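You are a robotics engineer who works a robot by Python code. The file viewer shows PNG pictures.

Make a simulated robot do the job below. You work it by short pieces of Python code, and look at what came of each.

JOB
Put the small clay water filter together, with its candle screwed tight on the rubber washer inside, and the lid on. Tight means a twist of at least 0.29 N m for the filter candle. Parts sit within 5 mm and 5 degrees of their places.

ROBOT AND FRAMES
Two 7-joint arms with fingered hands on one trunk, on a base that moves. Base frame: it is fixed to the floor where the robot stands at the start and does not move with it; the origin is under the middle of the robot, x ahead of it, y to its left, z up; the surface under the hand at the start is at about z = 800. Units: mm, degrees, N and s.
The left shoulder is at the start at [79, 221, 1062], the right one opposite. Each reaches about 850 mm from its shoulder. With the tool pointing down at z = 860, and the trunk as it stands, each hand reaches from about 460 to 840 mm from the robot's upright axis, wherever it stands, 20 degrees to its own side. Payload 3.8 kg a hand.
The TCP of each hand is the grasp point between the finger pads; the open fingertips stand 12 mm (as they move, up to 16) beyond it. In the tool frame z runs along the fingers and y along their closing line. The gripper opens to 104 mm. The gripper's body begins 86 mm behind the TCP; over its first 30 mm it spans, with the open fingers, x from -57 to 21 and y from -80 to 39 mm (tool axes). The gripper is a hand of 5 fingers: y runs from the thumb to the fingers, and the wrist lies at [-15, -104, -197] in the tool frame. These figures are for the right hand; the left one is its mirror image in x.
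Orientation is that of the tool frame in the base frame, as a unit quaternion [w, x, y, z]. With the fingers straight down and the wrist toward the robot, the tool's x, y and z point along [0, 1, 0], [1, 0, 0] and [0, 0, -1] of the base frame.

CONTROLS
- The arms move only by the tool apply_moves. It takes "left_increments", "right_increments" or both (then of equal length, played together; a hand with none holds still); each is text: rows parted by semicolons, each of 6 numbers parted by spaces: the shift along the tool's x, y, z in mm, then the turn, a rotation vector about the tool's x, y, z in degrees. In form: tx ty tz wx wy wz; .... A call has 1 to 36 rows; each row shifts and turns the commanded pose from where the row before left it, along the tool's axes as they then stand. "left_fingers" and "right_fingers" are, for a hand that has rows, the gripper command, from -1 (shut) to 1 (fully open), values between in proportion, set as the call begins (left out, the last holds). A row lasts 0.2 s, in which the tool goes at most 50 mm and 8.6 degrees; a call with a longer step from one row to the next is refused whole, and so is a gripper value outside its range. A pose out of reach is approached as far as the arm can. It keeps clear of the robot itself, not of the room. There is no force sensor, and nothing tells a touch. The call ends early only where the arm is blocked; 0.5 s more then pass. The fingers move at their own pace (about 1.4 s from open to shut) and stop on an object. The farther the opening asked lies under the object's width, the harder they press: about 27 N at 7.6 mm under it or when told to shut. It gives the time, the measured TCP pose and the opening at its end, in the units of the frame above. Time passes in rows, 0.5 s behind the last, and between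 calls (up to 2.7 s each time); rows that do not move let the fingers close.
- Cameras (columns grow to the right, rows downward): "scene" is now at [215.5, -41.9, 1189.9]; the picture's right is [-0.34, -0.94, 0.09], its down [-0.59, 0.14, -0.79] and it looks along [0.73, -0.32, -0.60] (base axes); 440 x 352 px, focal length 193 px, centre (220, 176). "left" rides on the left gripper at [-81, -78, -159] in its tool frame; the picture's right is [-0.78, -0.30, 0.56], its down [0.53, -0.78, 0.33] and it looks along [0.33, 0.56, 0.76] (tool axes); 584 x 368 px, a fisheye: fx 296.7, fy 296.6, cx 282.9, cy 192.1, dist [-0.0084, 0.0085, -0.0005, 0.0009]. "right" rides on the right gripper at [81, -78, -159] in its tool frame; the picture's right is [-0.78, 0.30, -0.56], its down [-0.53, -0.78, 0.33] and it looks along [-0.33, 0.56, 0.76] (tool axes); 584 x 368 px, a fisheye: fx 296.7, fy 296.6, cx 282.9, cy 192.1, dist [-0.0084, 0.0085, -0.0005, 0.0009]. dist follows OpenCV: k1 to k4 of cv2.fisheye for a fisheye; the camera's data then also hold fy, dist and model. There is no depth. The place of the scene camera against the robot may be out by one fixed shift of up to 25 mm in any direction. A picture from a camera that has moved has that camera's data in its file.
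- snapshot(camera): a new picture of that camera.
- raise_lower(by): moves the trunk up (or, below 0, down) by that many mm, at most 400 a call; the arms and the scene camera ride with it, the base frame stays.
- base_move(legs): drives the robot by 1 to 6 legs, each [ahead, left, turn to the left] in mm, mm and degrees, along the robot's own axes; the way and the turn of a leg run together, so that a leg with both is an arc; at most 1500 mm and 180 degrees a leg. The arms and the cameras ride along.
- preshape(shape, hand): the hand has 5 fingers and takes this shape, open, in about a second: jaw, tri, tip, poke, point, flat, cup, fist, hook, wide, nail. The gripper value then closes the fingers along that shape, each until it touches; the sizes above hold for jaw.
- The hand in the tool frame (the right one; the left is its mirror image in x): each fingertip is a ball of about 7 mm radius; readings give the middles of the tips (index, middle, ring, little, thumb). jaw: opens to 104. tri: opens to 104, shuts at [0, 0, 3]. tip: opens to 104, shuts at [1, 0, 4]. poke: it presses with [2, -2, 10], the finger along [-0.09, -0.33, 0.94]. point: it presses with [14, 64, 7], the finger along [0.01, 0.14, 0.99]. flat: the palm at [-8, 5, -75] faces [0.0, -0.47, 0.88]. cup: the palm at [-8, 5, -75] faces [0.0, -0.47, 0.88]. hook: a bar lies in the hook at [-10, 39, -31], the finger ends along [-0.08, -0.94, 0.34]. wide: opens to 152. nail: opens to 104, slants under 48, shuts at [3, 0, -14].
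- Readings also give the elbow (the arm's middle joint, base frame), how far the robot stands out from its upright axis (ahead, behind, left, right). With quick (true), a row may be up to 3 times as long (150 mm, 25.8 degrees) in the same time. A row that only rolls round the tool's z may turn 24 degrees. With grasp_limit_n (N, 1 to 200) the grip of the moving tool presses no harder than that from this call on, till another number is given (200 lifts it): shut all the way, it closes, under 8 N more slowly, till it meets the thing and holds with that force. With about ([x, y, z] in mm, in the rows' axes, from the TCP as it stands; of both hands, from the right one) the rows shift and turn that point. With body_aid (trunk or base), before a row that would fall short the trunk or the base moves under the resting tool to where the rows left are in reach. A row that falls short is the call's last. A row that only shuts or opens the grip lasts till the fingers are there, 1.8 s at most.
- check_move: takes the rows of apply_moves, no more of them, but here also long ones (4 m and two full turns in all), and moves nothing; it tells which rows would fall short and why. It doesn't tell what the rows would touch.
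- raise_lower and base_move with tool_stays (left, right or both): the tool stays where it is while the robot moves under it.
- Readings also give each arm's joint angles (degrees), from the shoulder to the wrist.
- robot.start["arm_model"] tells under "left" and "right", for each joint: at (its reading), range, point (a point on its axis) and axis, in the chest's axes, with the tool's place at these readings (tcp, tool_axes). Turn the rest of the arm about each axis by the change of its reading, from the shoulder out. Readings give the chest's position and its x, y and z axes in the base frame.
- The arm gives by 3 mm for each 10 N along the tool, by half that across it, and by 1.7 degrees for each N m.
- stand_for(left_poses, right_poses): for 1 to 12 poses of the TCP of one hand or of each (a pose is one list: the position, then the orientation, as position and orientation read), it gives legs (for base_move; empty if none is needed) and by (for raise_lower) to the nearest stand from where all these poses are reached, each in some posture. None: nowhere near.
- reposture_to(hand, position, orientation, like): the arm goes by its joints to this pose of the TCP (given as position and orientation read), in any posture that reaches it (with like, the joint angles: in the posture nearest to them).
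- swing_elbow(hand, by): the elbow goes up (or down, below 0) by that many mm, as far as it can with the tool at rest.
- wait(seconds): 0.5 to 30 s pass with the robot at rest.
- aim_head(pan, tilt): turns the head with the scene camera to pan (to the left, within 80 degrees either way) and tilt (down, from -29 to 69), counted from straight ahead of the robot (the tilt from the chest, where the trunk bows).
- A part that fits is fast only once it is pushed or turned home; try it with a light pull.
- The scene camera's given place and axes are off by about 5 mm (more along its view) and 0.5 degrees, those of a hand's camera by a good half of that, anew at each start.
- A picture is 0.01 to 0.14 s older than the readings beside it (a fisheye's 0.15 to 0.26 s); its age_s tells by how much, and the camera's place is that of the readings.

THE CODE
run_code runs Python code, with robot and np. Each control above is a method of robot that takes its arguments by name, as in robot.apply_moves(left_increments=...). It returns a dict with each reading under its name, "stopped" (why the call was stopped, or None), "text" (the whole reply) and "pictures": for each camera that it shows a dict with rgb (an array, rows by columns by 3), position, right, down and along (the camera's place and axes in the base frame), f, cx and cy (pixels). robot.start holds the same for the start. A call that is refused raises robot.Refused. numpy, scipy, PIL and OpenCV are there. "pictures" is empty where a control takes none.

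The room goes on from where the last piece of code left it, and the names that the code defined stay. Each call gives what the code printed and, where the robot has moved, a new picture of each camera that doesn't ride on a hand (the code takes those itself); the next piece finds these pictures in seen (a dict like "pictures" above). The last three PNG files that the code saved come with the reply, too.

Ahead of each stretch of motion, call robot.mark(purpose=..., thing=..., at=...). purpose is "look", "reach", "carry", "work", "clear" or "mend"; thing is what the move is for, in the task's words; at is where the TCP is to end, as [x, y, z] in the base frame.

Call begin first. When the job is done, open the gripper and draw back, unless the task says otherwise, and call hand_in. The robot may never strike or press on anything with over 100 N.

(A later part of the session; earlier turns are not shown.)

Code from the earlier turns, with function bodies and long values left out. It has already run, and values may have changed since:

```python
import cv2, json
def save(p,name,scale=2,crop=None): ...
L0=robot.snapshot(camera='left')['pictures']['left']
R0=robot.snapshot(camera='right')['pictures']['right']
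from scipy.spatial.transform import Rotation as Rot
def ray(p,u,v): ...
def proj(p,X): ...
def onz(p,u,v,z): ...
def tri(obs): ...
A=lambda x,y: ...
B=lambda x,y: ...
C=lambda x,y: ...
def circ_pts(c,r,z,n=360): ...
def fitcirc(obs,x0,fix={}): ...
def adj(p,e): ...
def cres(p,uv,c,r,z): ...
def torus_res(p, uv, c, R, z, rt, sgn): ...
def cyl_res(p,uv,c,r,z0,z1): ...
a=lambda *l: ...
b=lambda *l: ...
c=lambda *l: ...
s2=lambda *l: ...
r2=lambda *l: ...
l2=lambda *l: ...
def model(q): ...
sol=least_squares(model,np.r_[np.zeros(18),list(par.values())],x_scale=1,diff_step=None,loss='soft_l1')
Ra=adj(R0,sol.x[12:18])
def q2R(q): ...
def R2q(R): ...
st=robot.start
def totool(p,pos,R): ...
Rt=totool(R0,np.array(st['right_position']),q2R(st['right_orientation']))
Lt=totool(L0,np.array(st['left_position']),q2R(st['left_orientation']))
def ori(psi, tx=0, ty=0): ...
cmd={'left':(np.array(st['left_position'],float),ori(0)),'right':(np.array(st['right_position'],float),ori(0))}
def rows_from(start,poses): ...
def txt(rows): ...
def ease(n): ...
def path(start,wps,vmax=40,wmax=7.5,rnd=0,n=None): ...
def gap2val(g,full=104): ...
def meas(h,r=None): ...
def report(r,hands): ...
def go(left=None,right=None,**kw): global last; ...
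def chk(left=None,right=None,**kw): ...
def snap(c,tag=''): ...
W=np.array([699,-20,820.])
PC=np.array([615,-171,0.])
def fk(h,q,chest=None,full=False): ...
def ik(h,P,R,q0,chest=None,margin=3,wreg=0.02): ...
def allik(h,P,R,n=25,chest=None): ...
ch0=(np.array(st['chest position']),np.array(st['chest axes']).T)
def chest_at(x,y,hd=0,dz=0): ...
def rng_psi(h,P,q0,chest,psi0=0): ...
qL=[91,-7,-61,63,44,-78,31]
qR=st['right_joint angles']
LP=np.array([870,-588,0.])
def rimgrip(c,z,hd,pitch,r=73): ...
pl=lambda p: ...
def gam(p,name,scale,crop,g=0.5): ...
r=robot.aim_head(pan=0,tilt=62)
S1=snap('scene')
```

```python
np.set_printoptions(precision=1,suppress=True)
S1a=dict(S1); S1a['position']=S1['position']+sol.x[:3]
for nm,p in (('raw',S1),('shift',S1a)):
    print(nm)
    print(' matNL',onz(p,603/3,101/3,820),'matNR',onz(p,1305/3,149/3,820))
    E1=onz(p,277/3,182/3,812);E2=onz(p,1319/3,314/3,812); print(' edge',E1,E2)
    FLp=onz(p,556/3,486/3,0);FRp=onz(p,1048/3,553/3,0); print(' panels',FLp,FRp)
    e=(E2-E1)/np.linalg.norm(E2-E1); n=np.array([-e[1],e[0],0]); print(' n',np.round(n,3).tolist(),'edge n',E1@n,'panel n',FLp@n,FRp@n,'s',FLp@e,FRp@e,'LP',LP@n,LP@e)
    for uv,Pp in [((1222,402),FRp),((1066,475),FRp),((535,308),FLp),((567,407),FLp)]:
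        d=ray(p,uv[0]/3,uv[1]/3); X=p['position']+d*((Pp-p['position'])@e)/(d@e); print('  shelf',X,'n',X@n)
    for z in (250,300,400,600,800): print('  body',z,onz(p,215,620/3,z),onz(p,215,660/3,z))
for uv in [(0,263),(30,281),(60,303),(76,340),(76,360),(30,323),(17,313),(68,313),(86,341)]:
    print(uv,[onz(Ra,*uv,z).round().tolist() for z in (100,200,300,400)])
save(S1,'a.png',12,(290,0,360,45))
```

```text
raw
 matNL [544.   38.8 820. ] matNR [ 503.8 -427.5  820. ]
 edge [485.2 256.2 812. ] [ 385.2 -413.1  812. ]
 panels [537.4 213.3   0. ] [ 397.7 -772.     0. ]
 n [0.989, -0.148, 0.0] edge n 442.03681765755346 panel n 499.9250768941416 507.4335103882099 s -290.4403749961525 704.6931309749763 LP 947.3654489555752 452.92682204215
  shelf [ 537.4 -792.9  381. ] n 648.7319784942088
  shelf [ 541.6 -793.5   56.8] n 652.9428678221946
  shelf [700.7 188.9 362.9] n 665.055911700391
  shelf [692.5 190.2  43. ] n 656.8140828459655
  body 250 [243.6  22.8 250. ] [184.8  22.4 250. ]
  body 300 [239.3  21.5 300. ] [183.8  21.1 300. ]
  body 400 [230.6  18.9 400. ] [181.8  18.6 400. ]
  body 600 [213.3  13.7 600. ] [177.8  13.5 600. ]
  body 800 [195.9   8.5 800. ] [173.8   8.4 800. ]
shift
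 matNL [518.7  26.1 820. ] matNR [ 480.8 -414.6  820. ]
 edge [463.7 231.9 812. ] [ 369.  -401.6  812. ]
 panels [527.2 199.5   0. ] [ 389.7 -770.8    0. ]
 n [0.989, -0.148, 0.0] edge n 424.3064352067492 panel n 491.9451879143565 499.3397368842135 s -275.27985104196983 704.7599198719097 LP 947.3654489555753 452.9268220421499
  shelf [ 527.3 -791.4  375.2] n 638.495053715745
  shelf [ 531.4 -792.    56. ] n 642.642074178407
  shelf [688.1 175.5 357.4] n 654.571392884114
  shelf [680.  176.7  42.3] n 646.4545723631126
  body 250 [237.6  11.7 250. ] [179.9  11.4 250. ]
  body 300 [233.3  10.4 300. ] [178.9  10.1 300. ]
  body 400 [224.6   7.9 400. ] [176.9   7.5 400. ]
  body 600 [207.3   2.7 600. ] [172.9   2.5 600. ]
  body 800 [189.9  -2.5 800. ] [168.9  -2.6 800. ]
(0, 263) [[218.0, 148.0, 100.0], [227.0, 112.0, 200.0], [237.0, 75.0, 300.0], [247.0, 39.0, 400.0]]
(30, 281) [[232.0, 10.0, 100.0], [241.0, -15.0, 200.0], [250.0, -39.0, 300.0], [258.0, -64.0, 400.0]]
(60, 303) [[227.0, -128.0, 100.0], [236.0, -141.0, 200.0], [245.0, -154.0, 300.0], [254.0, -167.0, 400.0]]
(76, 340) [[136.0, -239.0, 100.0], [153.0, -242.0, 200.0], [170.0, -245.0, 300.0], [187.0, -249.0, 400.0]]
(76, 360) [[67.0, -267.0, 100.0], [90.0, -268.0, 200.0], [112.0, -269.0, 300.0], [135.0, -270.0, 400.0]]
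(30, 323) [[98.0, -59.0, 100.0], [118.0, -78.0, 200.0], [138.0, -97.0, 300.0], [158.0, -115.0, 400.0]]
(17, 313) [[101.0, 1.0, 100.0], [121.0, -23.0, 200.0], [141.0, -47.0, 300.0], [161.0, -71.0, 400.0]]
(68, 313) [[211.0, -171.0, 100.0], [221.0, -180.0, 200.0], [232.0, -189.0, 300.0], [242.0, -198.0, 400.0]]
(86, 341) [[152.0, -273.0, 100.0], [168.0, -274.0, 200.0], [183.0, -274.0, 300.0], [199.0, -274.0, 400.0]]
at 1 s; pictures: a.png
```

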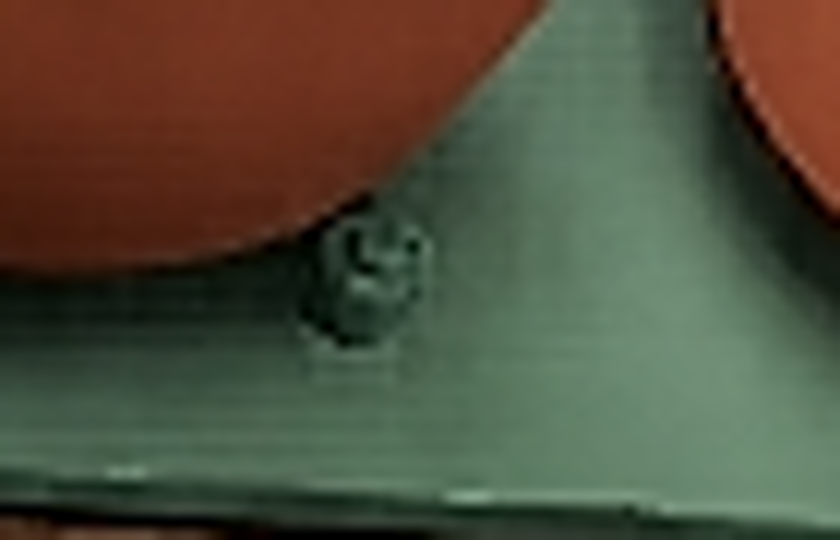

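```python
nv=np.array([0.989,-0.148,0]); sv=np.array([-0.148,-0.989,0])
def side(h,c,z,az,pitch=0,d=45):
    # tool z nearly level, pointing at the pot axis along azimuth az, index on top
    a_=np.radians(az); zt=np.array([np.cos(a_),np.sin(a_),0]); x=np.array([0,0,1.]) if h=='right' else np.array([0,0,-1.]); y=np.cross(zt,x)
    R=np.c_[x,y,zt]; R=Rot.from_rotvec(np.radians(pitch)*np.cross([0,0,1],zt)).as_matrix()@R
    return np.array([c[0],c[1],z])-d*zt,R
def test(h,pose,q0,ch,name):
    q,e=ik(h,pose[0],pose[1],np.array(q0,float),ch)
    if e>1:
        for qq in ([60,30,-30,90,60,-60,0],[90,0,-70,60,70,-60,0],[40,20,-60,100,90,-30,-40]):
            q,e=ik(h,pose[0],pose[1],np.array(qq,float),ch)
            if e<1: break
    print('  ',name,h,'err %.1f'%e,np.round(q).tolist(),'elbow',fk(h,q,ch,True)[2][3].round()); return q
qn=[70,20,-50,85,65,-60,0]
for n_,s_,hd in [(185,330,-12),(130,250,-8.5)]:
    bp=n_*nv+s_*sv; ch=chest_at(bp[0]+5.3,bp[1]-1.5,hd); print('stand',bp,hd)
    test('left',(W+[0,0,8],ori(-60)),qn,ch,'washer'); test('left',(W+[0,0,8],ori(-75)),qn,ch,'washer')
    test('left',(np.array([600,-27,900.]),ori(70)),qn,ch,'candle')
    print('   range',rng_psi('left',PC+[0,0,912],qn,ch,-30))
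    for az in (45,70,90): test('right',side('right',PC,920,az),qn,ch,'hold%d'%az)
    for pitch in (45,60):
        for h2 in (0,20):
            g=rimgrip(PC,962,h2,pitch); test('left',g[0],qn,ch,'grip %d %d'%(pitch,h2)); test('right',g[1],qn,ch,'grip')
        g=rimgrip(LP,1145,-20,pitch); test('left',g[0],qn,ch,'place %d'%pitch); test('right',g[1],qn,ch,'place')
        g=rimgrip(LP,1185,-20,pitch,0); test('right',g[1],qn,ch,'lid')
```

```text
stand [ 134.1 -353.8    0. ] -12
   washer left err 0.0 [22.0, 49.0, 23.0, 95.0, 78.0, -97.0, -50.0] elbow [362.  58. 886.]
   washer left err 0.0 [28.0, 55.0, 14.0, 88.0, 88.0, -99.0, -63.0] elbow [377.  70. 913.]
   candle left err 0.0 [66.0, 94.0, -46.0, 135.0, 64.0, -112.0, 117.0] elbow [ 335.  128. 1079.]
   range [(-20, [25.0, 40.0, 15.0, 141.0, 51.0, -109.0, 19.0]), (-220, [141.0, 47.0, -128.0, 102.0, 122.0, -112.0, -163.0])]
   hold45 right err 0.0 [37.0, -3.0, -81.0, 109.0, -57.0, -72.0, 155.0] elbow [ 297. -571.  797.]
   hold70 right err 0.0 [-3.0, -20.0, -43.0, 116.0, 10.0, -29.0, 55.0] elbow [ 137. -460.  800.]
   hold90 right err 0.0 [20.0, -9.0, -37.0, 108.0, 46.0, -39.0, 47.0] elbow [ 233. -539.  779.]
   grip 45 0 left err 0.0 [22.0, 26.0, 46.0, 138.0, 79.0, -110.0, -76.0] elbow [348. -22. 815.]
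   grip right err 0.0 [89.0, 7.0, -70.0, 111.0, 46.0, -69.0, -18.0] elbow [ 448. -653.  993.]
   grip 45 20 left err 41.2 [16.0, 37.0, 45.0, 141.0, 75.0, -103.0, -57.0] elbow [328.  26. 840.]
   grip right err 0.0 [85.0, 8.0, -64.0, 102.0, 68.0, -61.0, -52.0] elbow [ 442. -660.  976.]
   place 45 left err 8.7 [123.0, -4.0, -62.0, 11.0, 102.0, -68.0, -98.0] elbow [ 516. -258. 1169.]
   place right err 0.0 [108.0, 22.0, -44.0, 53.0, 74.0, -75.0, -72.0] elbow [ 423. -732. 1101.]
   lid right err 0.1 [118.0, 7.0, -46.0, 34.0, 72.0, -73.0, -74.0] elbow [ 439. -662. 1153.]
   grip 60 0 left err 11.1 [3.0, 26.0, 53.0, 141.0, 86.0, -88.0, -91.0] elbow [266.  -2. 812.]
   grip right err 0.0 [85.0, 9.0, -75.0, 118.0, 26.0, -66.0, -16.0] elbow [ 441. -662.  974.]
   grip 60 20 left err 72.0 [10.0, 29.0, 51.0, 141.0, 76.0, -93.0, -76.0] elbow [296.   2. 816.]
   grip right err 0.0 [83.0, 15.0, -70.0, 111.0, 54.0, -46.0, -49.0] elbow [ 429. -692.  969.]
   place 60 left err 0.0 [105.0, 8.0, -43.0, 49.0, 76.0, -60.0, -89.0] elbow [ 552. -194. 1087.]
   place right err 0.0 [99.0, 30.0, -45.0, 73.0, 69.0, -62.0, -70.0] elbow [ 401. -770. 1060.]
   lid right err 0.0 [108.0, 19.0, -49.0, 62.0, 66.0, -62.0, -67.0] elbow [ 431. -718. 1101.]
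stand [  91.6 -266.5    0. ] -8.5
   washer left err 0.0 [51.0, 63.0, -27.0, 92.0, 91.0, -73.0, -38.0] elbow [351. 175. 963.]
   washer left err 0.0 [56.0, 58.0, -29.0, 84.0, 95.0, -83.0, -55.0] elbow [373. 157. 957.]
   candle left err 0.0 [128.0, 64.0, -109.0, 123.0, 72.0, -112.0, 131.0] elbow [ 387.  165. 1114.]
   range [(120, [147.0, 11.0, -144.0, 86.0, 135.0, -99.0, 169.0]), (-220, [131.0, 23.0, -123.0, 79.0, 128.0, -112.0, -166.0])]
   hold45 right err 0.1 [-10.0, -20.0, -43.0, 121.0, -53.0, -23.0, 108.0] elbow [  71. -368.  809.]
   hold70 right err 0.0 [1.0, -20.0, -25.0, 121.0, 30.0, -39.0, 42.0] elbow [ 126. -386.  791.]
   hold90 right err 0.0 [27.0, 7.0, -28.0, 109.0, 64.0, -38.0, 46.0] elbow [ 229. -533.  783.]
   grip 45 0 left err 0.0 [26.0, 43.0, 15.0, 136.0, 72.0, -85.0, -62.0] elbow [309. 131. 864.]
   grip right err 0.0 [84.0, 24.0, -62.0, 116.0, 54.0, -66.0, -29.0] elbow [ 389. -633.  978.]
   grip 45 20 left err 25.1 [32.0, 63.0, 3.0, 141.0, 63.0, -78.0, -28.0] elbow [313. 188. 947.]
   grip right err 0.0 [79.0, 21.0, -53.0, 103.0, 76.0, -64.0, -65.0] elbow [ 388. -620.  958.]
   place 45 left err 73.1 [120.0, -14.0, -63.0, 11.0, 101.0, -51.0, -97.0] elbow [ 454. -195. 1149.]
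   place right err 5.6 [122.0, 16.0, -50.0, 11.0, 85.0, -72.0, -100.0] elbow [ 396. -598. 1169.]
   lid right err 19.3 [125.0, 10.0, -51.0, 11.0, 83.0, -68.0, -93.0] elbow [ 401. -563. 1184.]
   grip 60 0 left err 8.6 [11.0, 44.0, 22.0, 141.0, 70.0, -68.0, -73.0] elbow [254. 145. 858.]
   grip right err 0.0 [79.0, 28.0, -66.0, 124.0, 35.0, -59.0, -27.0] elbow [ 374. -648.  960.]
   grip 60 20 left err 59.0 [30.0, 51.0, 3.0, 141.0, 50.0, -80.0, -42.0] elbow [319. 152. 893.]
   grip right err 0.0 [76.0, 29.0, -58.0, 113.0, 68.0, -48.0, -67.0] elbow [ 364. -654.  948.]
   place 60 left err 41.8 [118.0, -14.0, -69.0, 11.0, 110.0, -43.0, -108.0] elbow [ 455. -197. 1141.]
   place right err 0.0 [103.0, 31.0, -39.0, 51.0, 75.0, -63.0, -91.0] elbow [ 380. -669. 1079.]
   lid right err 0.0 [112.0, 20.0, -43.0, 41.0, 72.0, -62.0, -88.0] elbow [ 403. -620. 1120.]
at 1 s; pictures: none, as the robot has not moved
```

```python
robot.mark(purpose='reach',thing='rubber washer',at=[699,-20,828])
r=robot.base_move(legs=[[72,-230,-8.4]]); last=r; print(r['text'])
r=robot.aim_head(pan=12,tilt=18); last=r
for h in cmd: cmd[h]=meas(h)
S2=snap('scene'); L1=snap('left'); R1=snap('right')
print(r['text'])
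save(S2,'a.png',3); save(L1,'b.png',2.5); save(R1,'c.png',2.5)
for p in (L1,R1):
    t=totool(p,*p['tool']); print(t['position'],np.round(t['along'],4).tolist(),np.round(t['right'],4).tolist())
print(np.round(Lt['along'],4).tolist(),np.round(Rt['along'],4).tolist())
```

```text
clock: 3.6
left_position: [662.3, -321.6, 1140.9]
left_orientation: [0.0, 0.758, 0.652, 0.001]
left_finger_gap: 103.6
left_shape: jaw
left_fingertips: [[-5.9, 58.3, 3.0], [10.6, 58.9, 3.6], [28.2, 59.9, 0.8], [43.6, 57.0, -19.5], [0.6, -59.0, 1.6]]
left_joint angles: [126.6, 13.5, -73.4, 68.2, -108.0, 96.6, -128.4]
left_elbow: [435.5, -31.1, 1182.7]
right_position: [408.9, -655.6, 1105.7]
right_orientation: [0.0, 0.759, 0.651, 0.001]
right_finger_gap: 103.7
right_shape: jaw
right_fingertips: [[5.8, 58.9, 2.8], [-10.8, 59.8, 4.1], [-27.9, 58.9, 0.5], [-42.6, 57.1, -18.3], [0.3, -59.0, 1.6]]
right_joint angles: [53.5, 110.4, -2.4, 119.2, 108.1, -80.4, 26.8]
right_elbow: [18.9, -731.5, 1157.1]
trunk travel left (down, up): [-150.0, 306.0]
robot x, y, heading: [53.6, -238.2, -8.5]
stands out: [688.0, 382.0, 363.0, 572.0]
chest position: [95.7, -245.7, 1071.7]
chest axes: [[0.9591, -0.1448, -0.2434], [0.1496, 0.9887, 0.0013], [0.2405, -0.0376, 0.9699]]
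head pan, tilt: [0.0, 62.0]
clock: 5.2
left_position: [661.7, -321.6, 1141.8]
left_orientation: [0.001, 0.758, 0.652, 0.0]
left_finger_gap: 104.0
left_shape: jaw
left_fingertips: [[-5.9, 58.3, 3.0], [10.6, 58.9, 3.6], [28.2, 59.9, 0.8], [43.6, 57.0, -19.5], [0.6, -59.0, 1.6]]
left_joint angles: [126.6, 13.5, -73.4, 68.2, -108.0, 96.6, -128.4]
left_elbow: [437.9, -28.9, 1178.0]
right_position: [409.1, -653.5, 1106.5]
right_orientation: [0.001, 0.758, 0.652, 0.0]
right_finger_gap: 103.7
right_shape: jaw
right_fingertips: [[5.8, 58.9, 2.8], [-10.8, 59.8, 4.1], [-27.9, 58.9, 0.5], [-42.6, 57.1, -18.3], [0.3, -59.0, 1.6]]
right_joint angles: [53.6, 110.4, -2.4, 119.2, 108.1, -80.4, 26.8]
right_elbow: [18.9, -731.5, 1157.1]
trunk travel left (down, up): [-150.0, 306.0]
robot x, y, heading: [53.5, -237.7, -8.5]
stands out: [688.0, 382.0, 363.0, 571.0]
chest position: [94.8, -242.2, 1070.6]
chest axes: [[0.9592, -0.1448, -0.243], [0.1493, 0.9888, 0.0001], [0.2402, -0.0364, 0.97]]
head pan, tilt: [12.0, 17.9]
[ -81.   -80.2 -160.1] [0.3358, 0.5538, 0.7619] [-0.775, -0.2972, 0.5576]
[  80.   -78.2 -160.7] [-0.3334, 0.5535, 0.7633] [-0.7777, 0.296, -0.5544]
[0.3358, 0.5548, 0.7612] [-0.3334, 0.5564, 0.7611]
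at 5 s; pictures: scene, a.png, b.png, c.png
```

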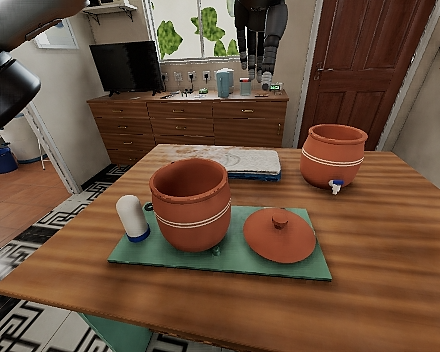

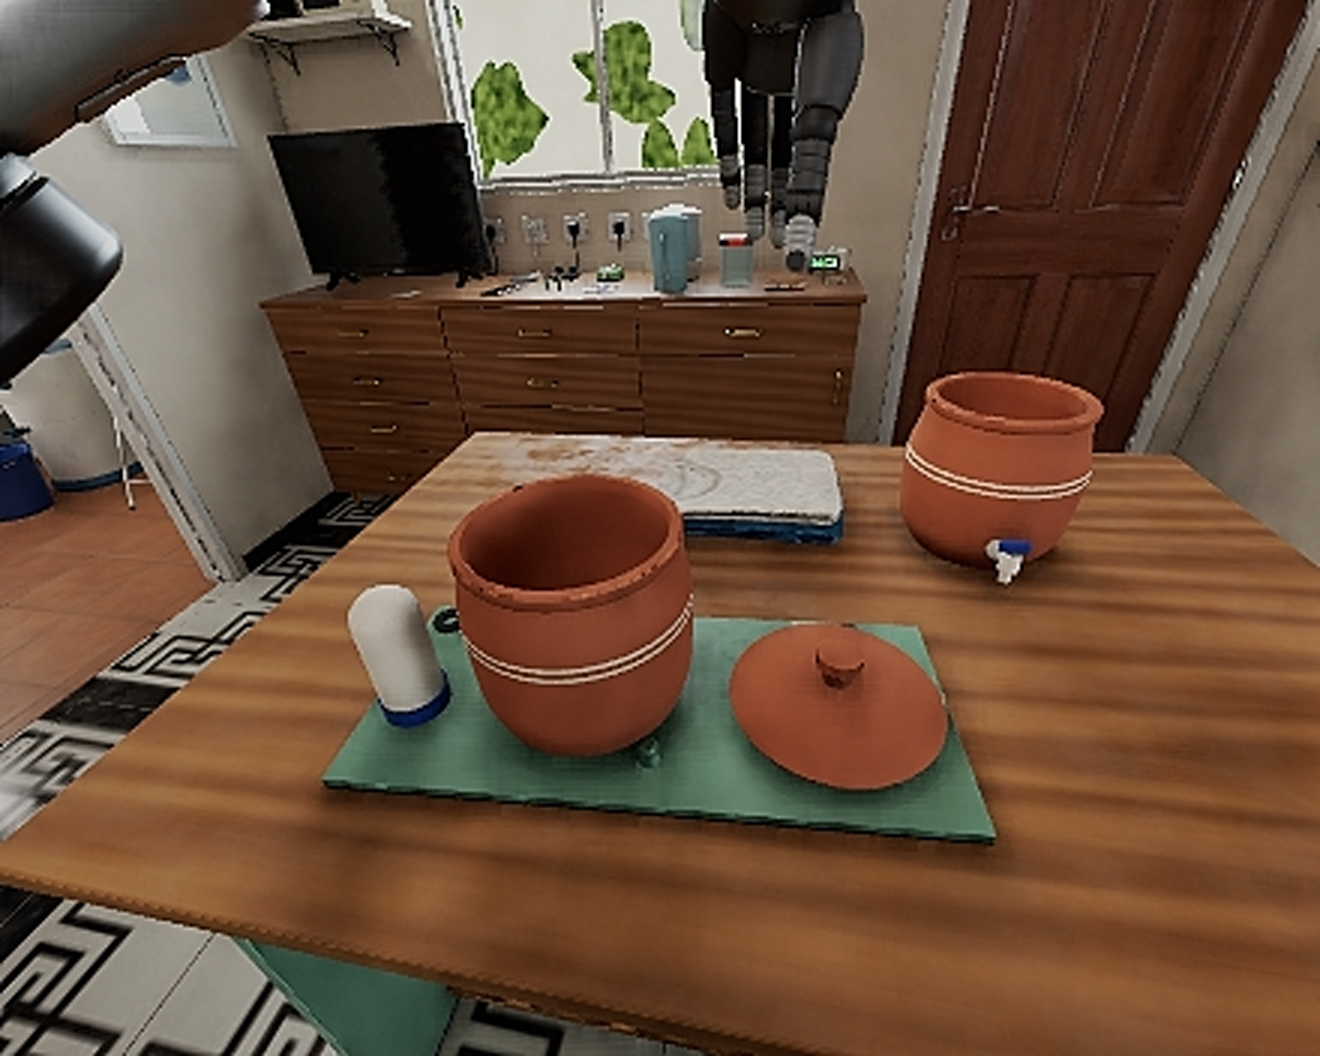

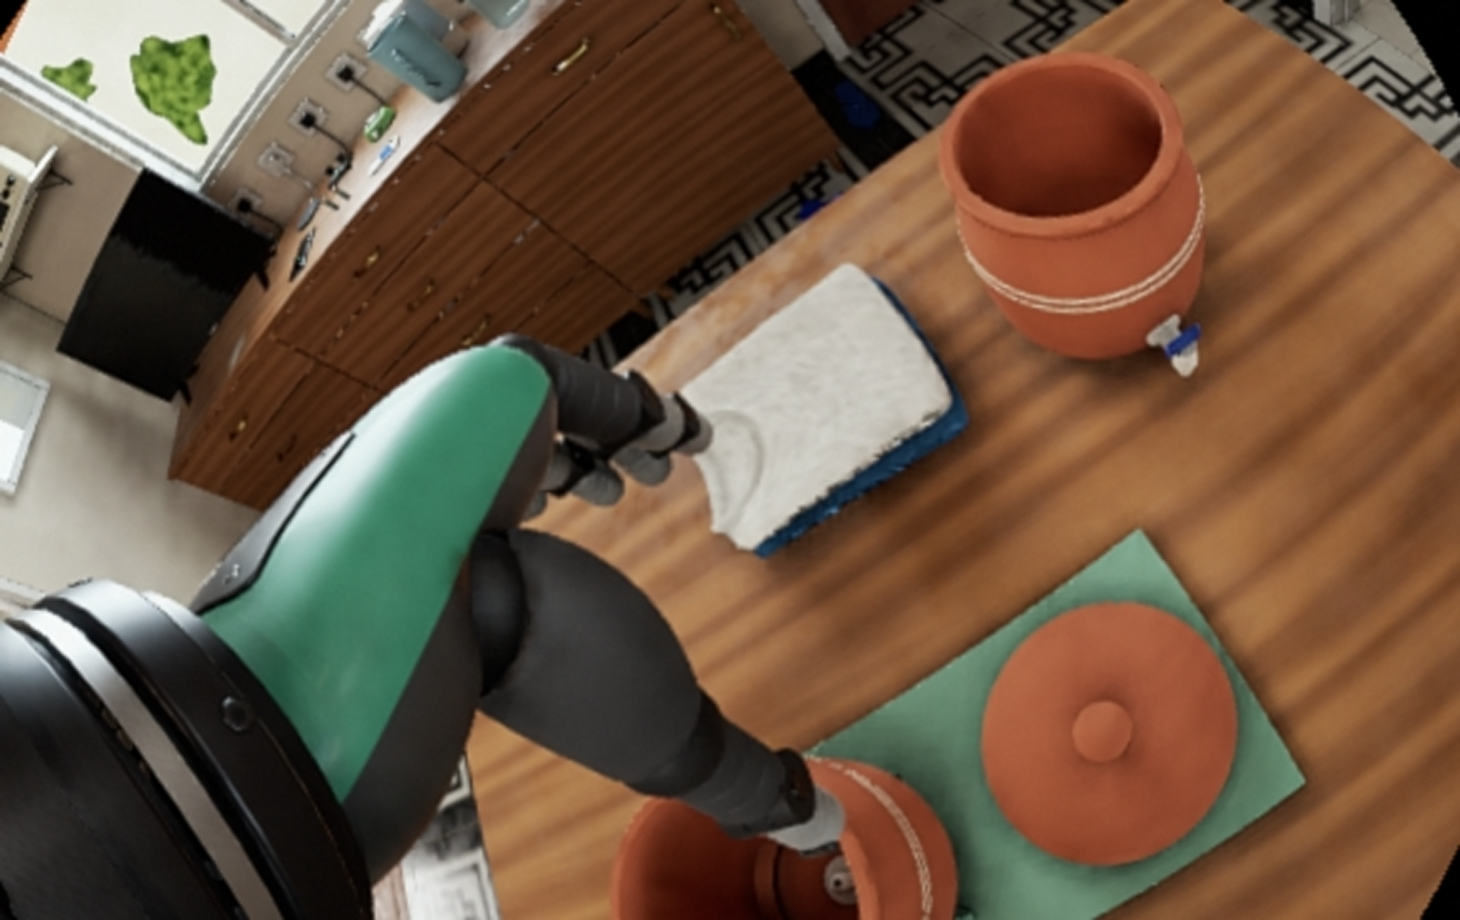

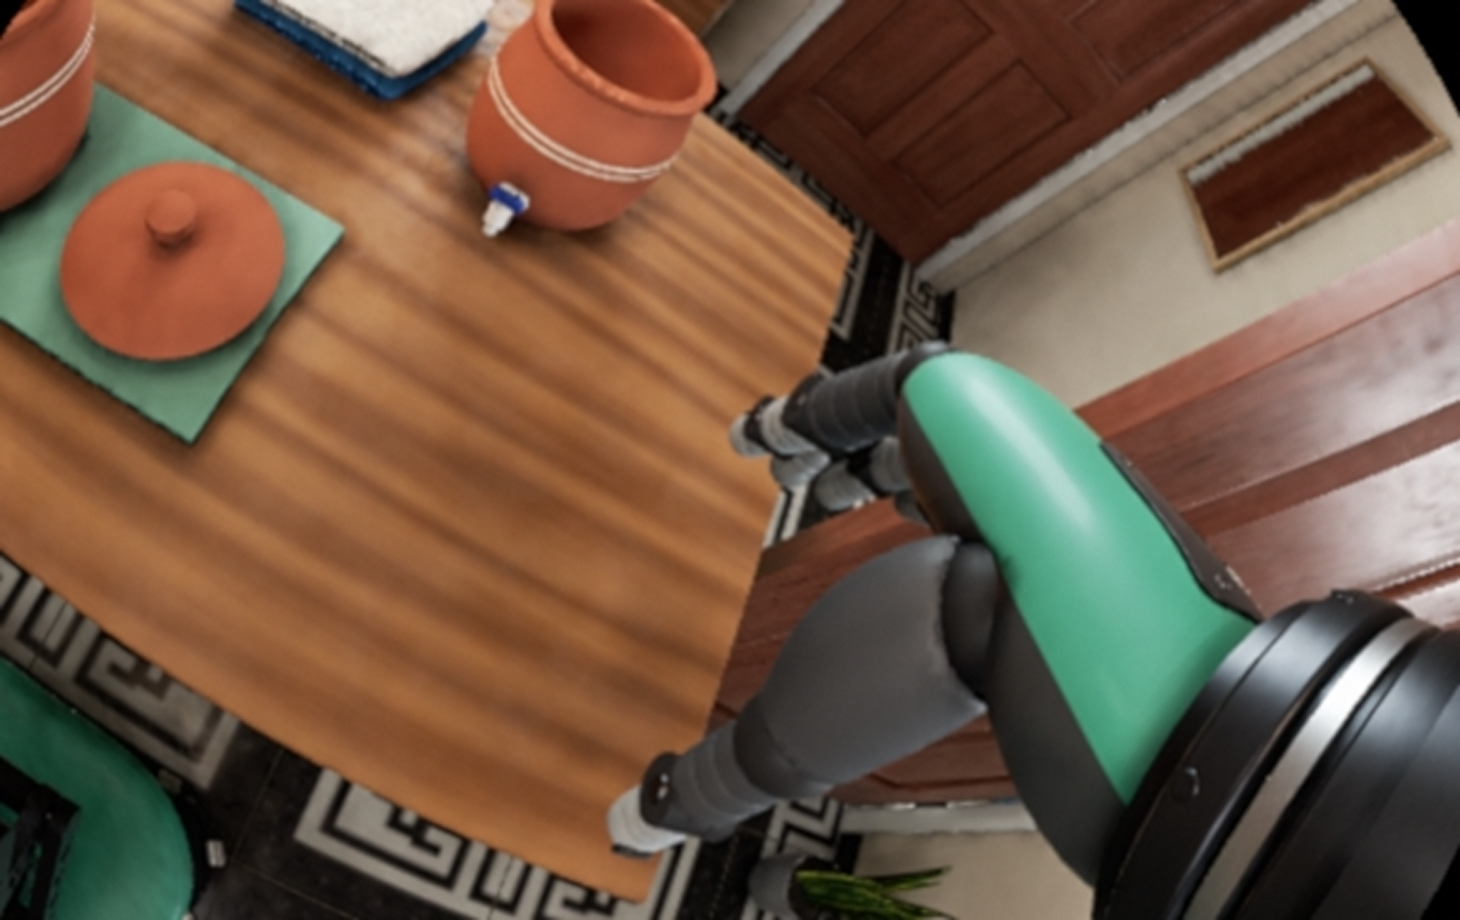

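```python
qs=np.array(last['left_joint angles'])
for z,q0 in [(1040,[90,50,-60,80,100,-85,-50]),(1040,[110,40,-90,80,110,-70,-50]),(980,[85,50,-60,80,100,-85,-50])]:
    qt,e=ik('left',np.array([695,-20,z]),ori(-70),np.array(q0,float)); print(z,qt.round(),e)
    print([fk('left',qs+(qt-qs)*t)[0].round().tolist() for t in np.linspace(0,1,9)])
save(L1,'a.png',12,(300,310,400,368)); save(S2,'b.png',10,(110,150,250,270))
```

```text
1040 [103.  52. -55.  67. 102. -95. -41.] 0.003779167090705041
[[660.0, -319.0, 1141.0], [628.0, -404.0, 1179.0], [620.0, -423.0, 1295.0], [677.0, -351.0, 1413.0], [783.0, -216.0, 1445.0], [873.0, -86.0, 1363.0], [891.0, -16.0, 1215.0], [821.0, -10.0, 1088.0], [695.0, -20.0, 1040.0]]
1040 [120.  56. -84.  67. 118. -86. -45.] 0.0029123493182951613
[[660.0, -319.0, 1141.0], [628.0, -396.0, 1170.0], [618.0, -421.0, 1273.0], [672.0, -366.0, 1387.0], [776.0, -245.0, 1430.0], [869.0, -112.0, 1363.0], [889.0, -25.0, 1221.0], [821.0, -6.0, 1090.0], [695.0, -20.0, 1040.0]]
980 [ 94.  55. -54.  74. 102. -88. -43.] 0.0014139251566968464
[[660.0, -319.0, 1141.0], [627.0, -401.0, 1168.0], [619.0, -421.0, 1271.0], [679.0, -354.0, 1378.0], [787.0, -226.0, 1404.0], [878.0, -99.0, 1317.0], [895.0, -25.0, 1165.0], [823.0, -11.0, 1033.0], [695.0, -20.0, 980.0]]
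at 5 s; pictures: a.png, b.png
```

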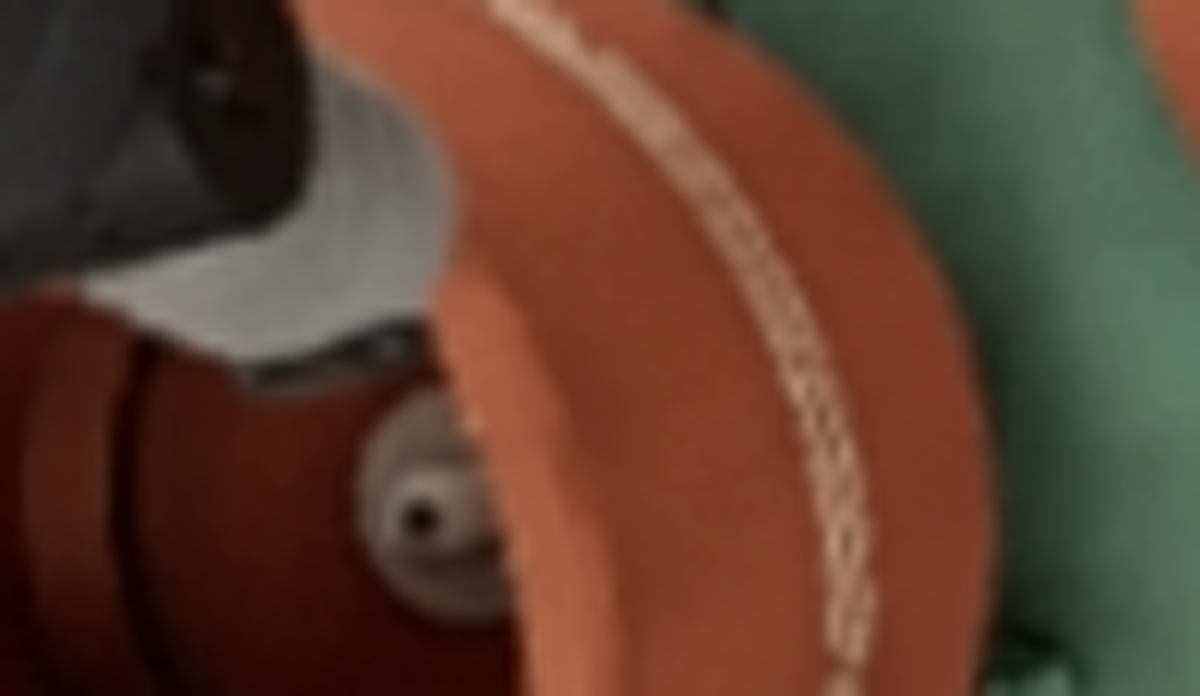

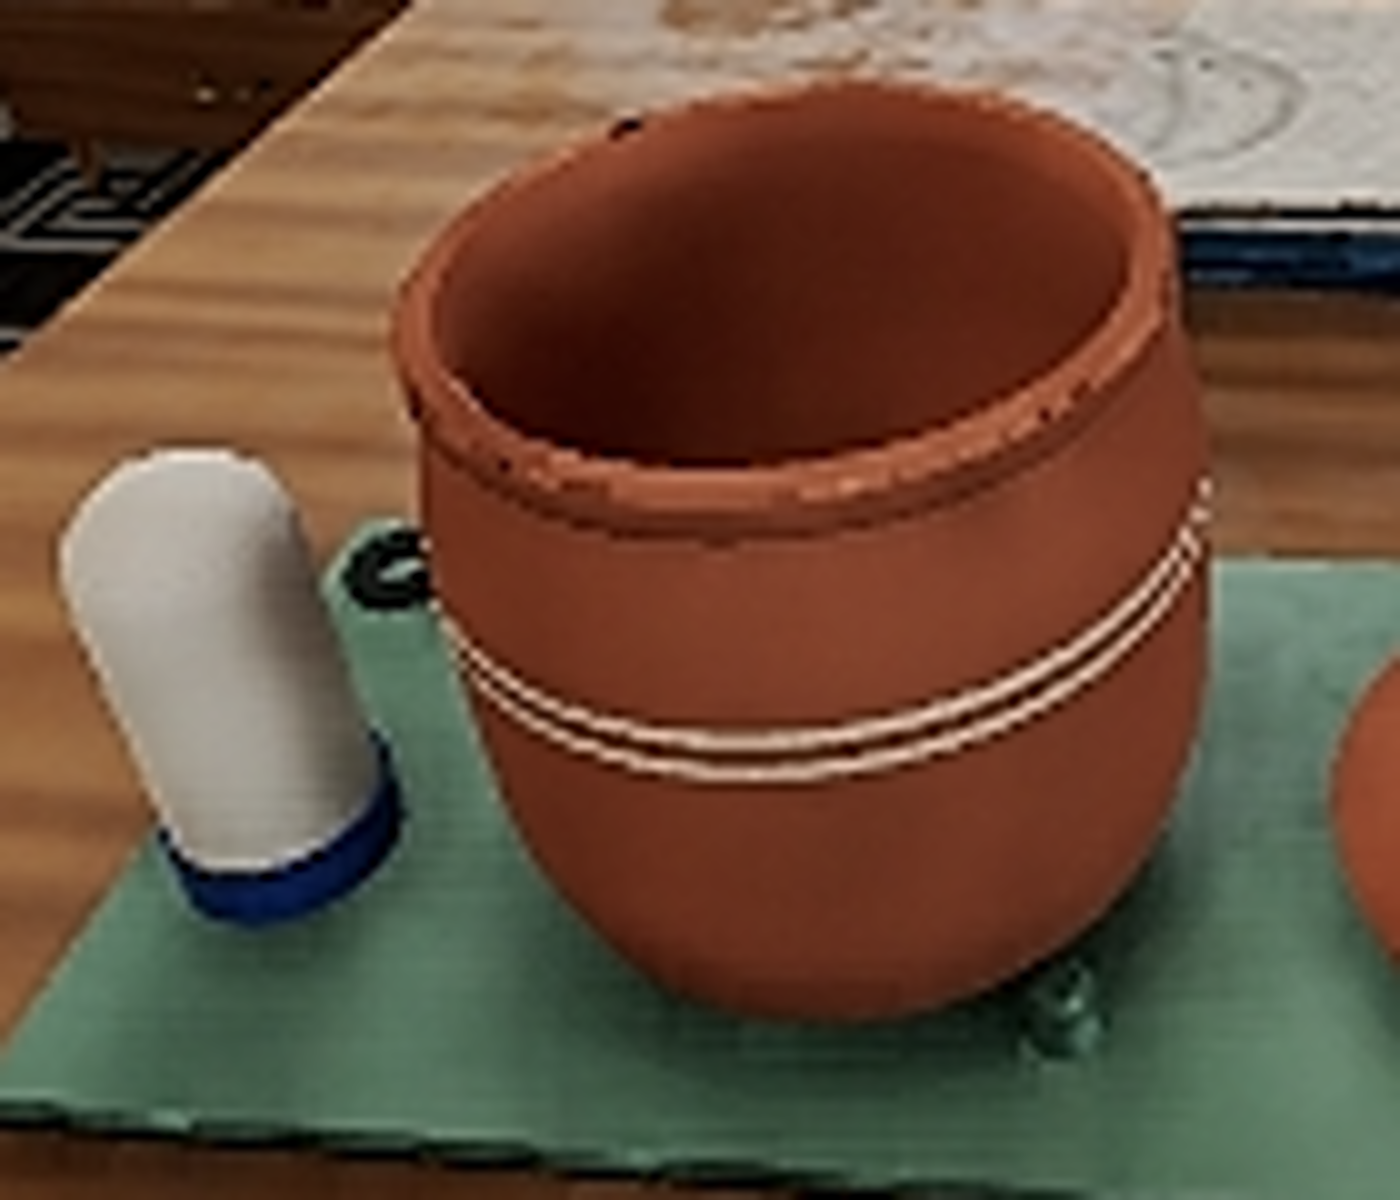

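```python
robot.mark(purpose='reach',thing='rubber washer',at=[699,-20,828])
try:
    r=robot.reposture_to(hand='left',position=[695,-20,1030],orientation=R2q(ori(-70)),like=[100,52,-55,68,102,-94,-41]); last=r
    cmd['left']=(np.array([695,-20,1030.]),ori(-70)); report(r,['left']); print(r['text'])
    L2=snap('left'); save(L2,'a.png',2.5)
except robot.Refused as e: print('refused',e)
```

```text
t 10.9 stopped None chest [94.7, -242.1, 1070.9] base [53.5, -237.7, -8.5]
left [ 694.7  -20.1 1029.7] err [-0.3 -0.1 -0.3] rot err(base) [0.13, -0.09, -0.08] gap 104.1 
  tips [[-5.9, 58.3, 3.0], [10.6, 58.9, 3.6], [28.2, 59.9, 0.8], [43.6, 57.0, -19.5], [0.6, -59.0, 1.6]] 
  q [100.8, 52.6, -53.8, 68.9, 102.0, -94.0, -41.6] elbow [395.5, 155.2, 1069.3]
clock: 10.9
left_position: [694.7, -20.1, 1029.7]
left_orientation: [-0.001, 0.985, 0.173, 0.001]
left_finger_gap: 104.1
left_shape: jaw
left_fingertips: [[-5.9, 58.3, 3.0], [10.6, 58.9, 3.6], [28.2, 59.9, 0.8], [43.6, 57.0, -19.5], [0.6, -59.0, 1.6]]
left_joint angles: [100.8, 52.6, -53.8, 68.9, 102.0, -94.0, -41.6]
left_elbow: [395.5, 155.2, 1069.3]
right_position: [409.1, -653.4, 1106.5]
right_orientation: [0.001, 0.758, 0.652, 0.0]
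right_finger_gap: 103.7
right_shape: jaw
right_fingertips: [[5.8, 58.9, 2.8], [-10.8, 59.8, 4.1], [-27.9, 58.9, 0.5], [-42.6, 57.1, -18.3], [0.3, -59.0, 1.6]]
right_joint angles: [53.6, 110.2, -2.4, 119.2, 107.9, -80.6, 26.9]
right_elbow: [18.1, -731.3, 1158.0]
trunk travel left (down, up): [-150.0, 306.0]
robot x, y, heading: [53.5, -237.7, -8.5]
stands out: [675.0, 382.0, 506.0, 571.0]
chest position: [94.7, -242.1, 1070.9]
chest axes: [[0.9593, -0.1448, -0.2426], [0.1493, 0.9888, 0.0], [0.2399, -0.0362, 0.9701]]
head pan, tilt: [12.0, 17.9]
at 11 s; pictures: scene, a.png
```

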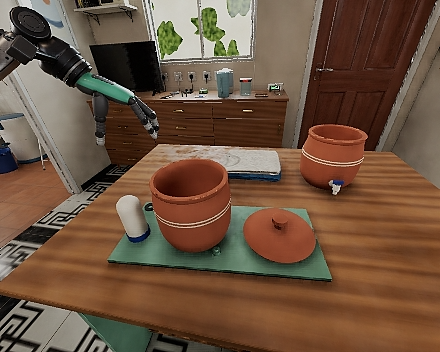

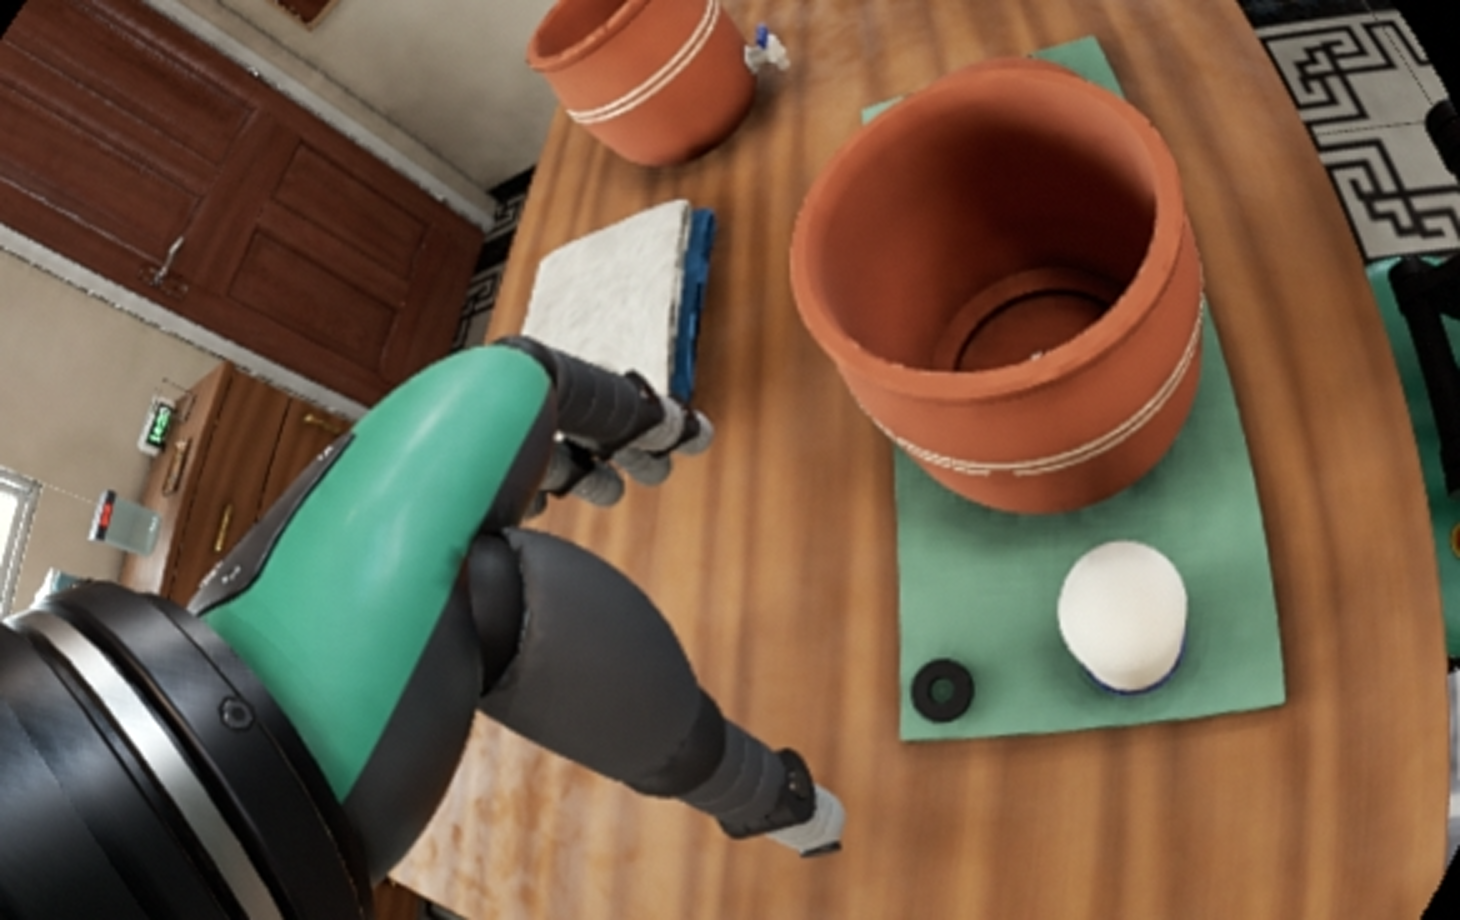

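```python
print(tri([(L2,943/2.5,690/2.5),(L0,365+299/12,205+252/12)]))
print(onz(L2,943/2.5,690/2.5,822),onz(L2,943/2.5,690/2.5,812))
print('FL',tri([(L2,901/2.5,740/2.5),(L0,365+90/12,205+192/12)]),'NL',tri([(L2,1285/2.5,703/2.5),A(328,1305)]))
r=robot.preshape(shape='nail',hand='left'); last=r; print(r['left_fingertips'])
r=go(left=path(cmd['left'],[(np.array([697,-20,890.]),ori(-70))]),left_fingers=gap2val(48))
L3=snap('left'); S3=snap('scene'); save(L3,'a.png',2.5); save(S3,'b.png',6,(20,60,240,260))
```

```text
(array([704. , -21.2, 798.2]), [array([-1.9, -0.3]), array([0.4, 1.4])])
[694.7 -17.6 822. ] [697.5 -18.8 812. ]
FL (array([731.7,   3.1, 793.7]), [array([-1.8, -0.2]), array([0.4, 1.3])]) NL (array([525.6,  17.6, 799.4]), [array([-2.2, -1.3]), array([-0.7,  2. ])])
[[-1.0, 58.0, 3.0], [9.2, -3.2, -45.3], [25.0, -6.7, -51.7], [36.8, -8.8, -57.2], [0.6, -59.0, 1.6]]
t 13.3 stopped None chest [94.8, -242.1, 1070.6] base [53.5, -237.7, -8.5]
left [697.4 -20.9 891. ] err [ 0.4 -0.9  1. ] rot err(base) [0.02, -0.11, -0.19] gap 44.0 
  tips [[-1.1, 25.6, -13.0], [8.6, -3.4, -47.6], [24.2, -6.3, -56.0], [35.5, -7.3, -62.3], [-1.0, -27.0, -12.2]] 
  q [83.9, 58.7, -56.1, 77.2, 102.9, -78.0, -47.4] elbow [368.2, 177.9, 1019.7]
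at 13 s; pictures: scene, a.png, b.png
```

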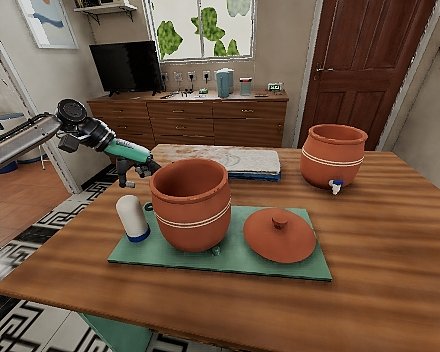

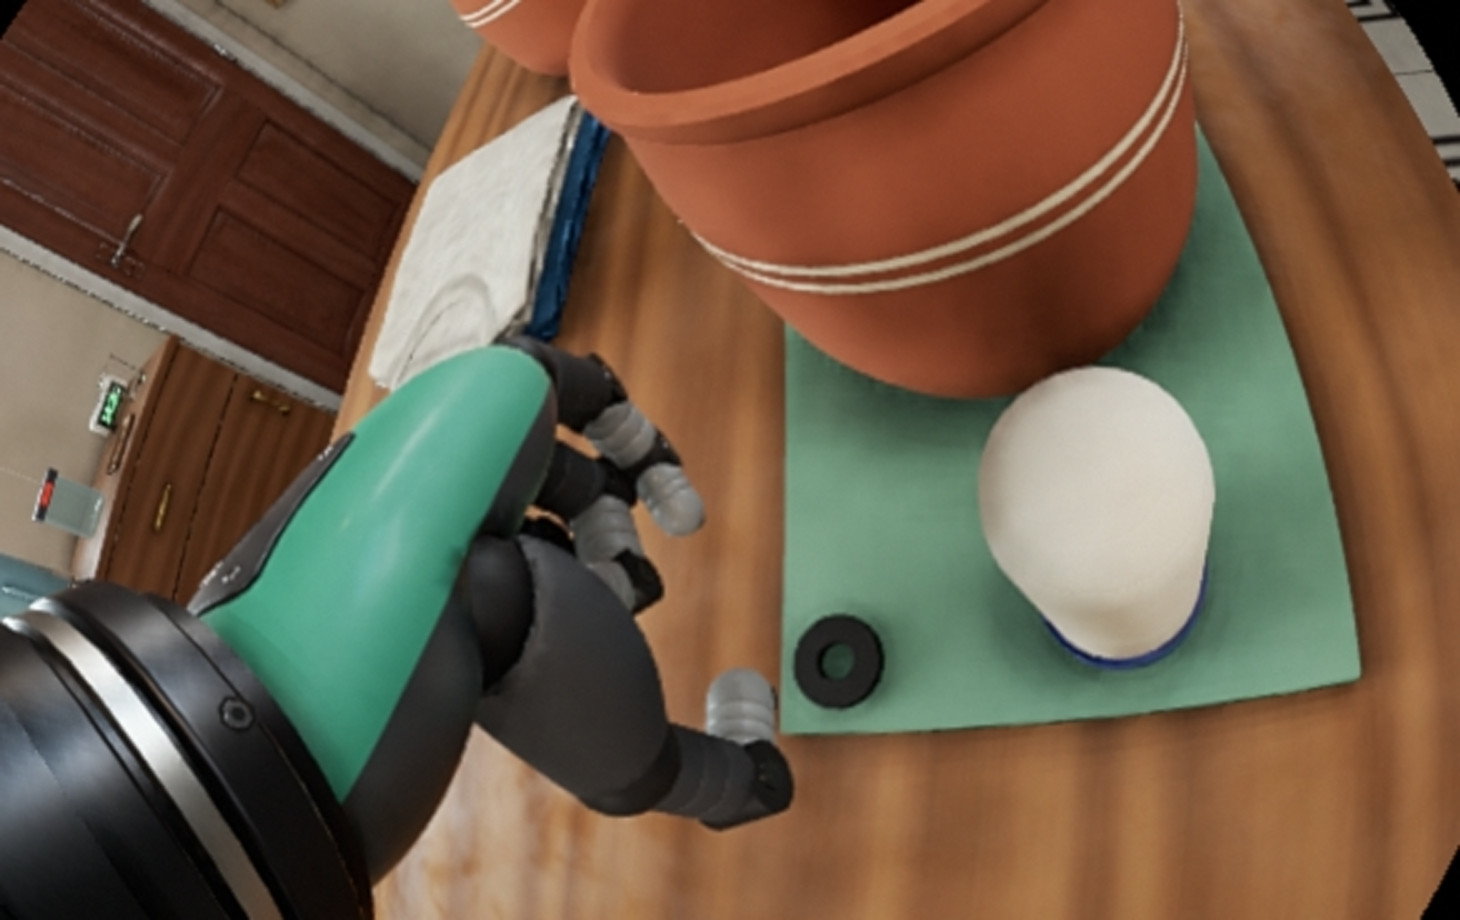

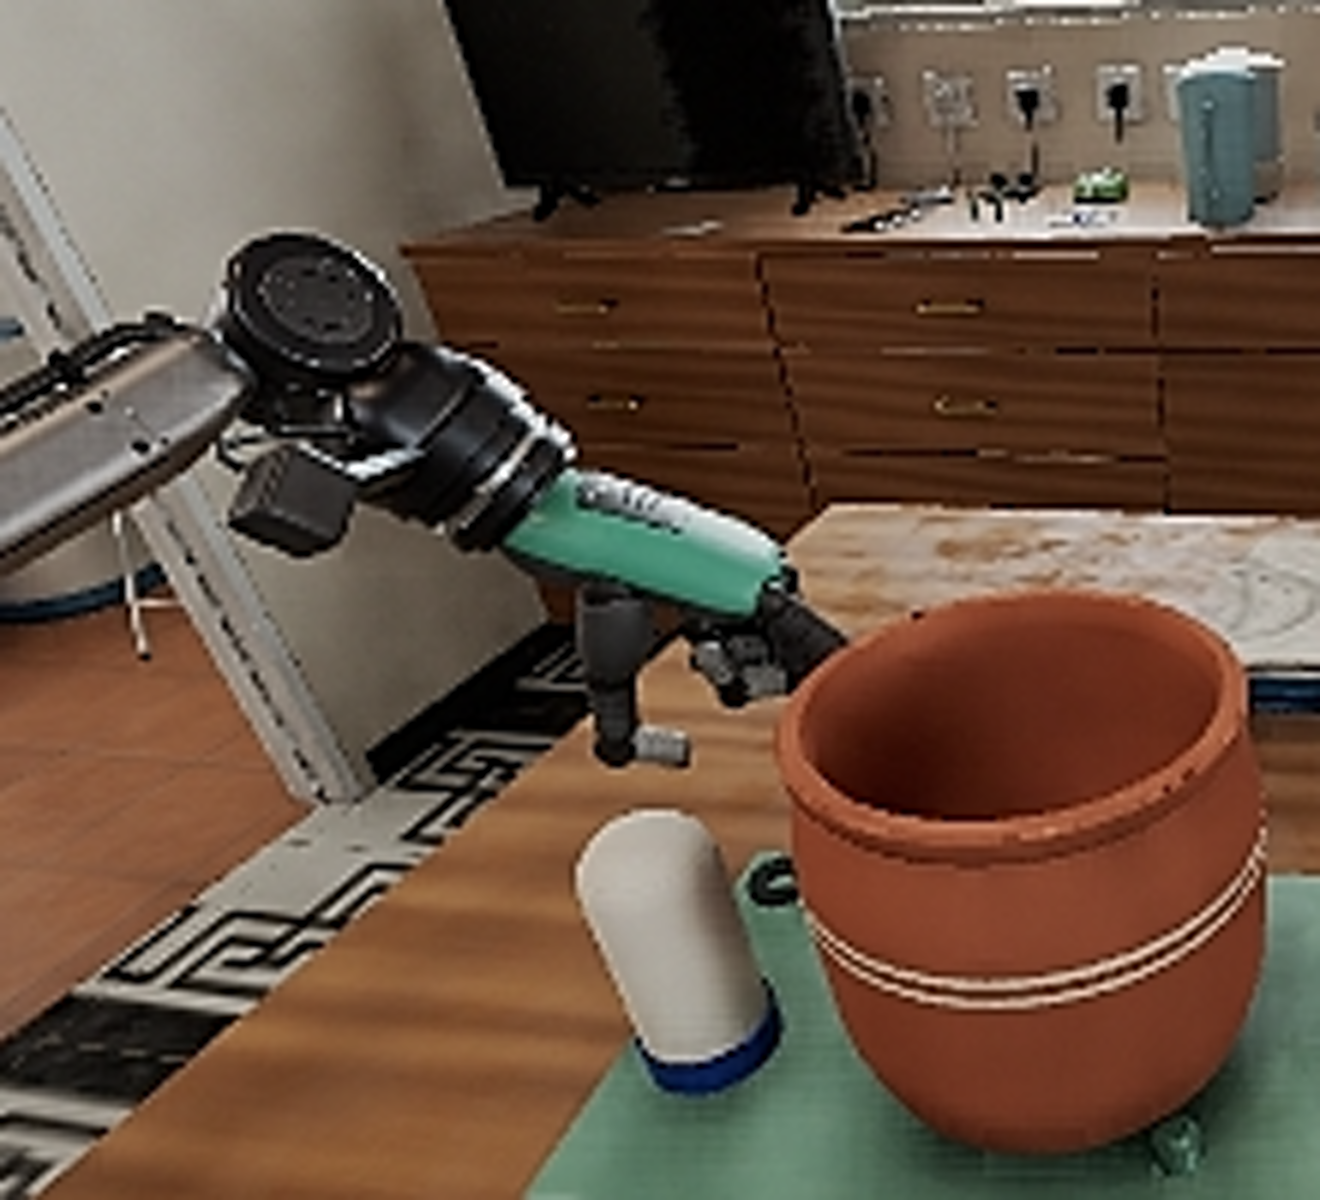

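```python
from scipy.sparse import lil_matrix
L0['tool']=meas('left',st); R0['tool']=meas('right',st); L0['cam']='left'; R0['cam']='right'
NOM={}
for h,ps in (('left',[L0,L1,L2,L3]),('right',[R0,R1])):
    T=[totool(p,*p['tool']) for p in ps]
    for t in T: print(h,t['position'],np.round(t['along'],4).tolist())
def rays(p,uv):
    uv=np.atleast_2d(np.array(uv,float)); x=(uv[:,0]-p['cx'])/p['f']; y=(uv[:,1]-p['cy'])/p.get('fy',p['f'])
    if p.get('model')=='fisheye':
        td=np.hypot(x,y); k=p['dist']; t=td.copy()
        for _ in range(12): t=td/(1+k[0]*t**2+k[1]*t**4+k[2]*t**6+k[3]*t**8)
        s=np.sin(t)/np.maximum(td,1e-9); d=np.c_[x*s,y*s,np.cos(t)]
    else: d=np.c_[x,y,np.ones(len(x))]
    w=d@np.array([p['right'],p['down'],p['along']]); return w/np.linalg.norm(w,axis=1)[:,None]
def ortho(p,z,x0=350,x1=1150,y0=-900,y1=250,res=1.0):
    xs=np.arange(x1,x0,-res); ys=np.arange(y1,y0,-res); Y,X=np.meshgrid(ys,xs)
    P=np.c_[X.ravel(),Y.ravel(),np.full(X.size,z)]; uv=proj(p,P)-0.5
    return cv2.remap(p['rgb'],uv[:,0].reshape(X.shape).astype('f4'),uv[:,1].reshape(X.shape).astype('f4'),cv2.INTER_CUBIC)
save(L3,'a.png',12,(300,225,380,305)); save(L2,'b.png',12,(345,245,425,305)); save(L3,'c.png',8,(225,130,335,340))
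```

```text
left [ -81.5  -80.  -160.5] [0.3358, 0.5548, 0.7612]
left [ -81.   -80.2 -160.1] [0.3358, 0.5538, 0.7619]
left [ -81.3  -79.4 -160.3] [0.3338, 0.5561, 0.7612]
left [ -81.4  -78.8 -158.8] [0.3321, 0.5549, 0.7627]
right [  81.4  -79.4 -159.4] [-0.3334, 0.5564, 0.7611]
right [  80.   -78.2 -160.7] [-0.3334, 0.5535, 0.7633]
at 13 s; pictures: a.png, b.png, c.png
```

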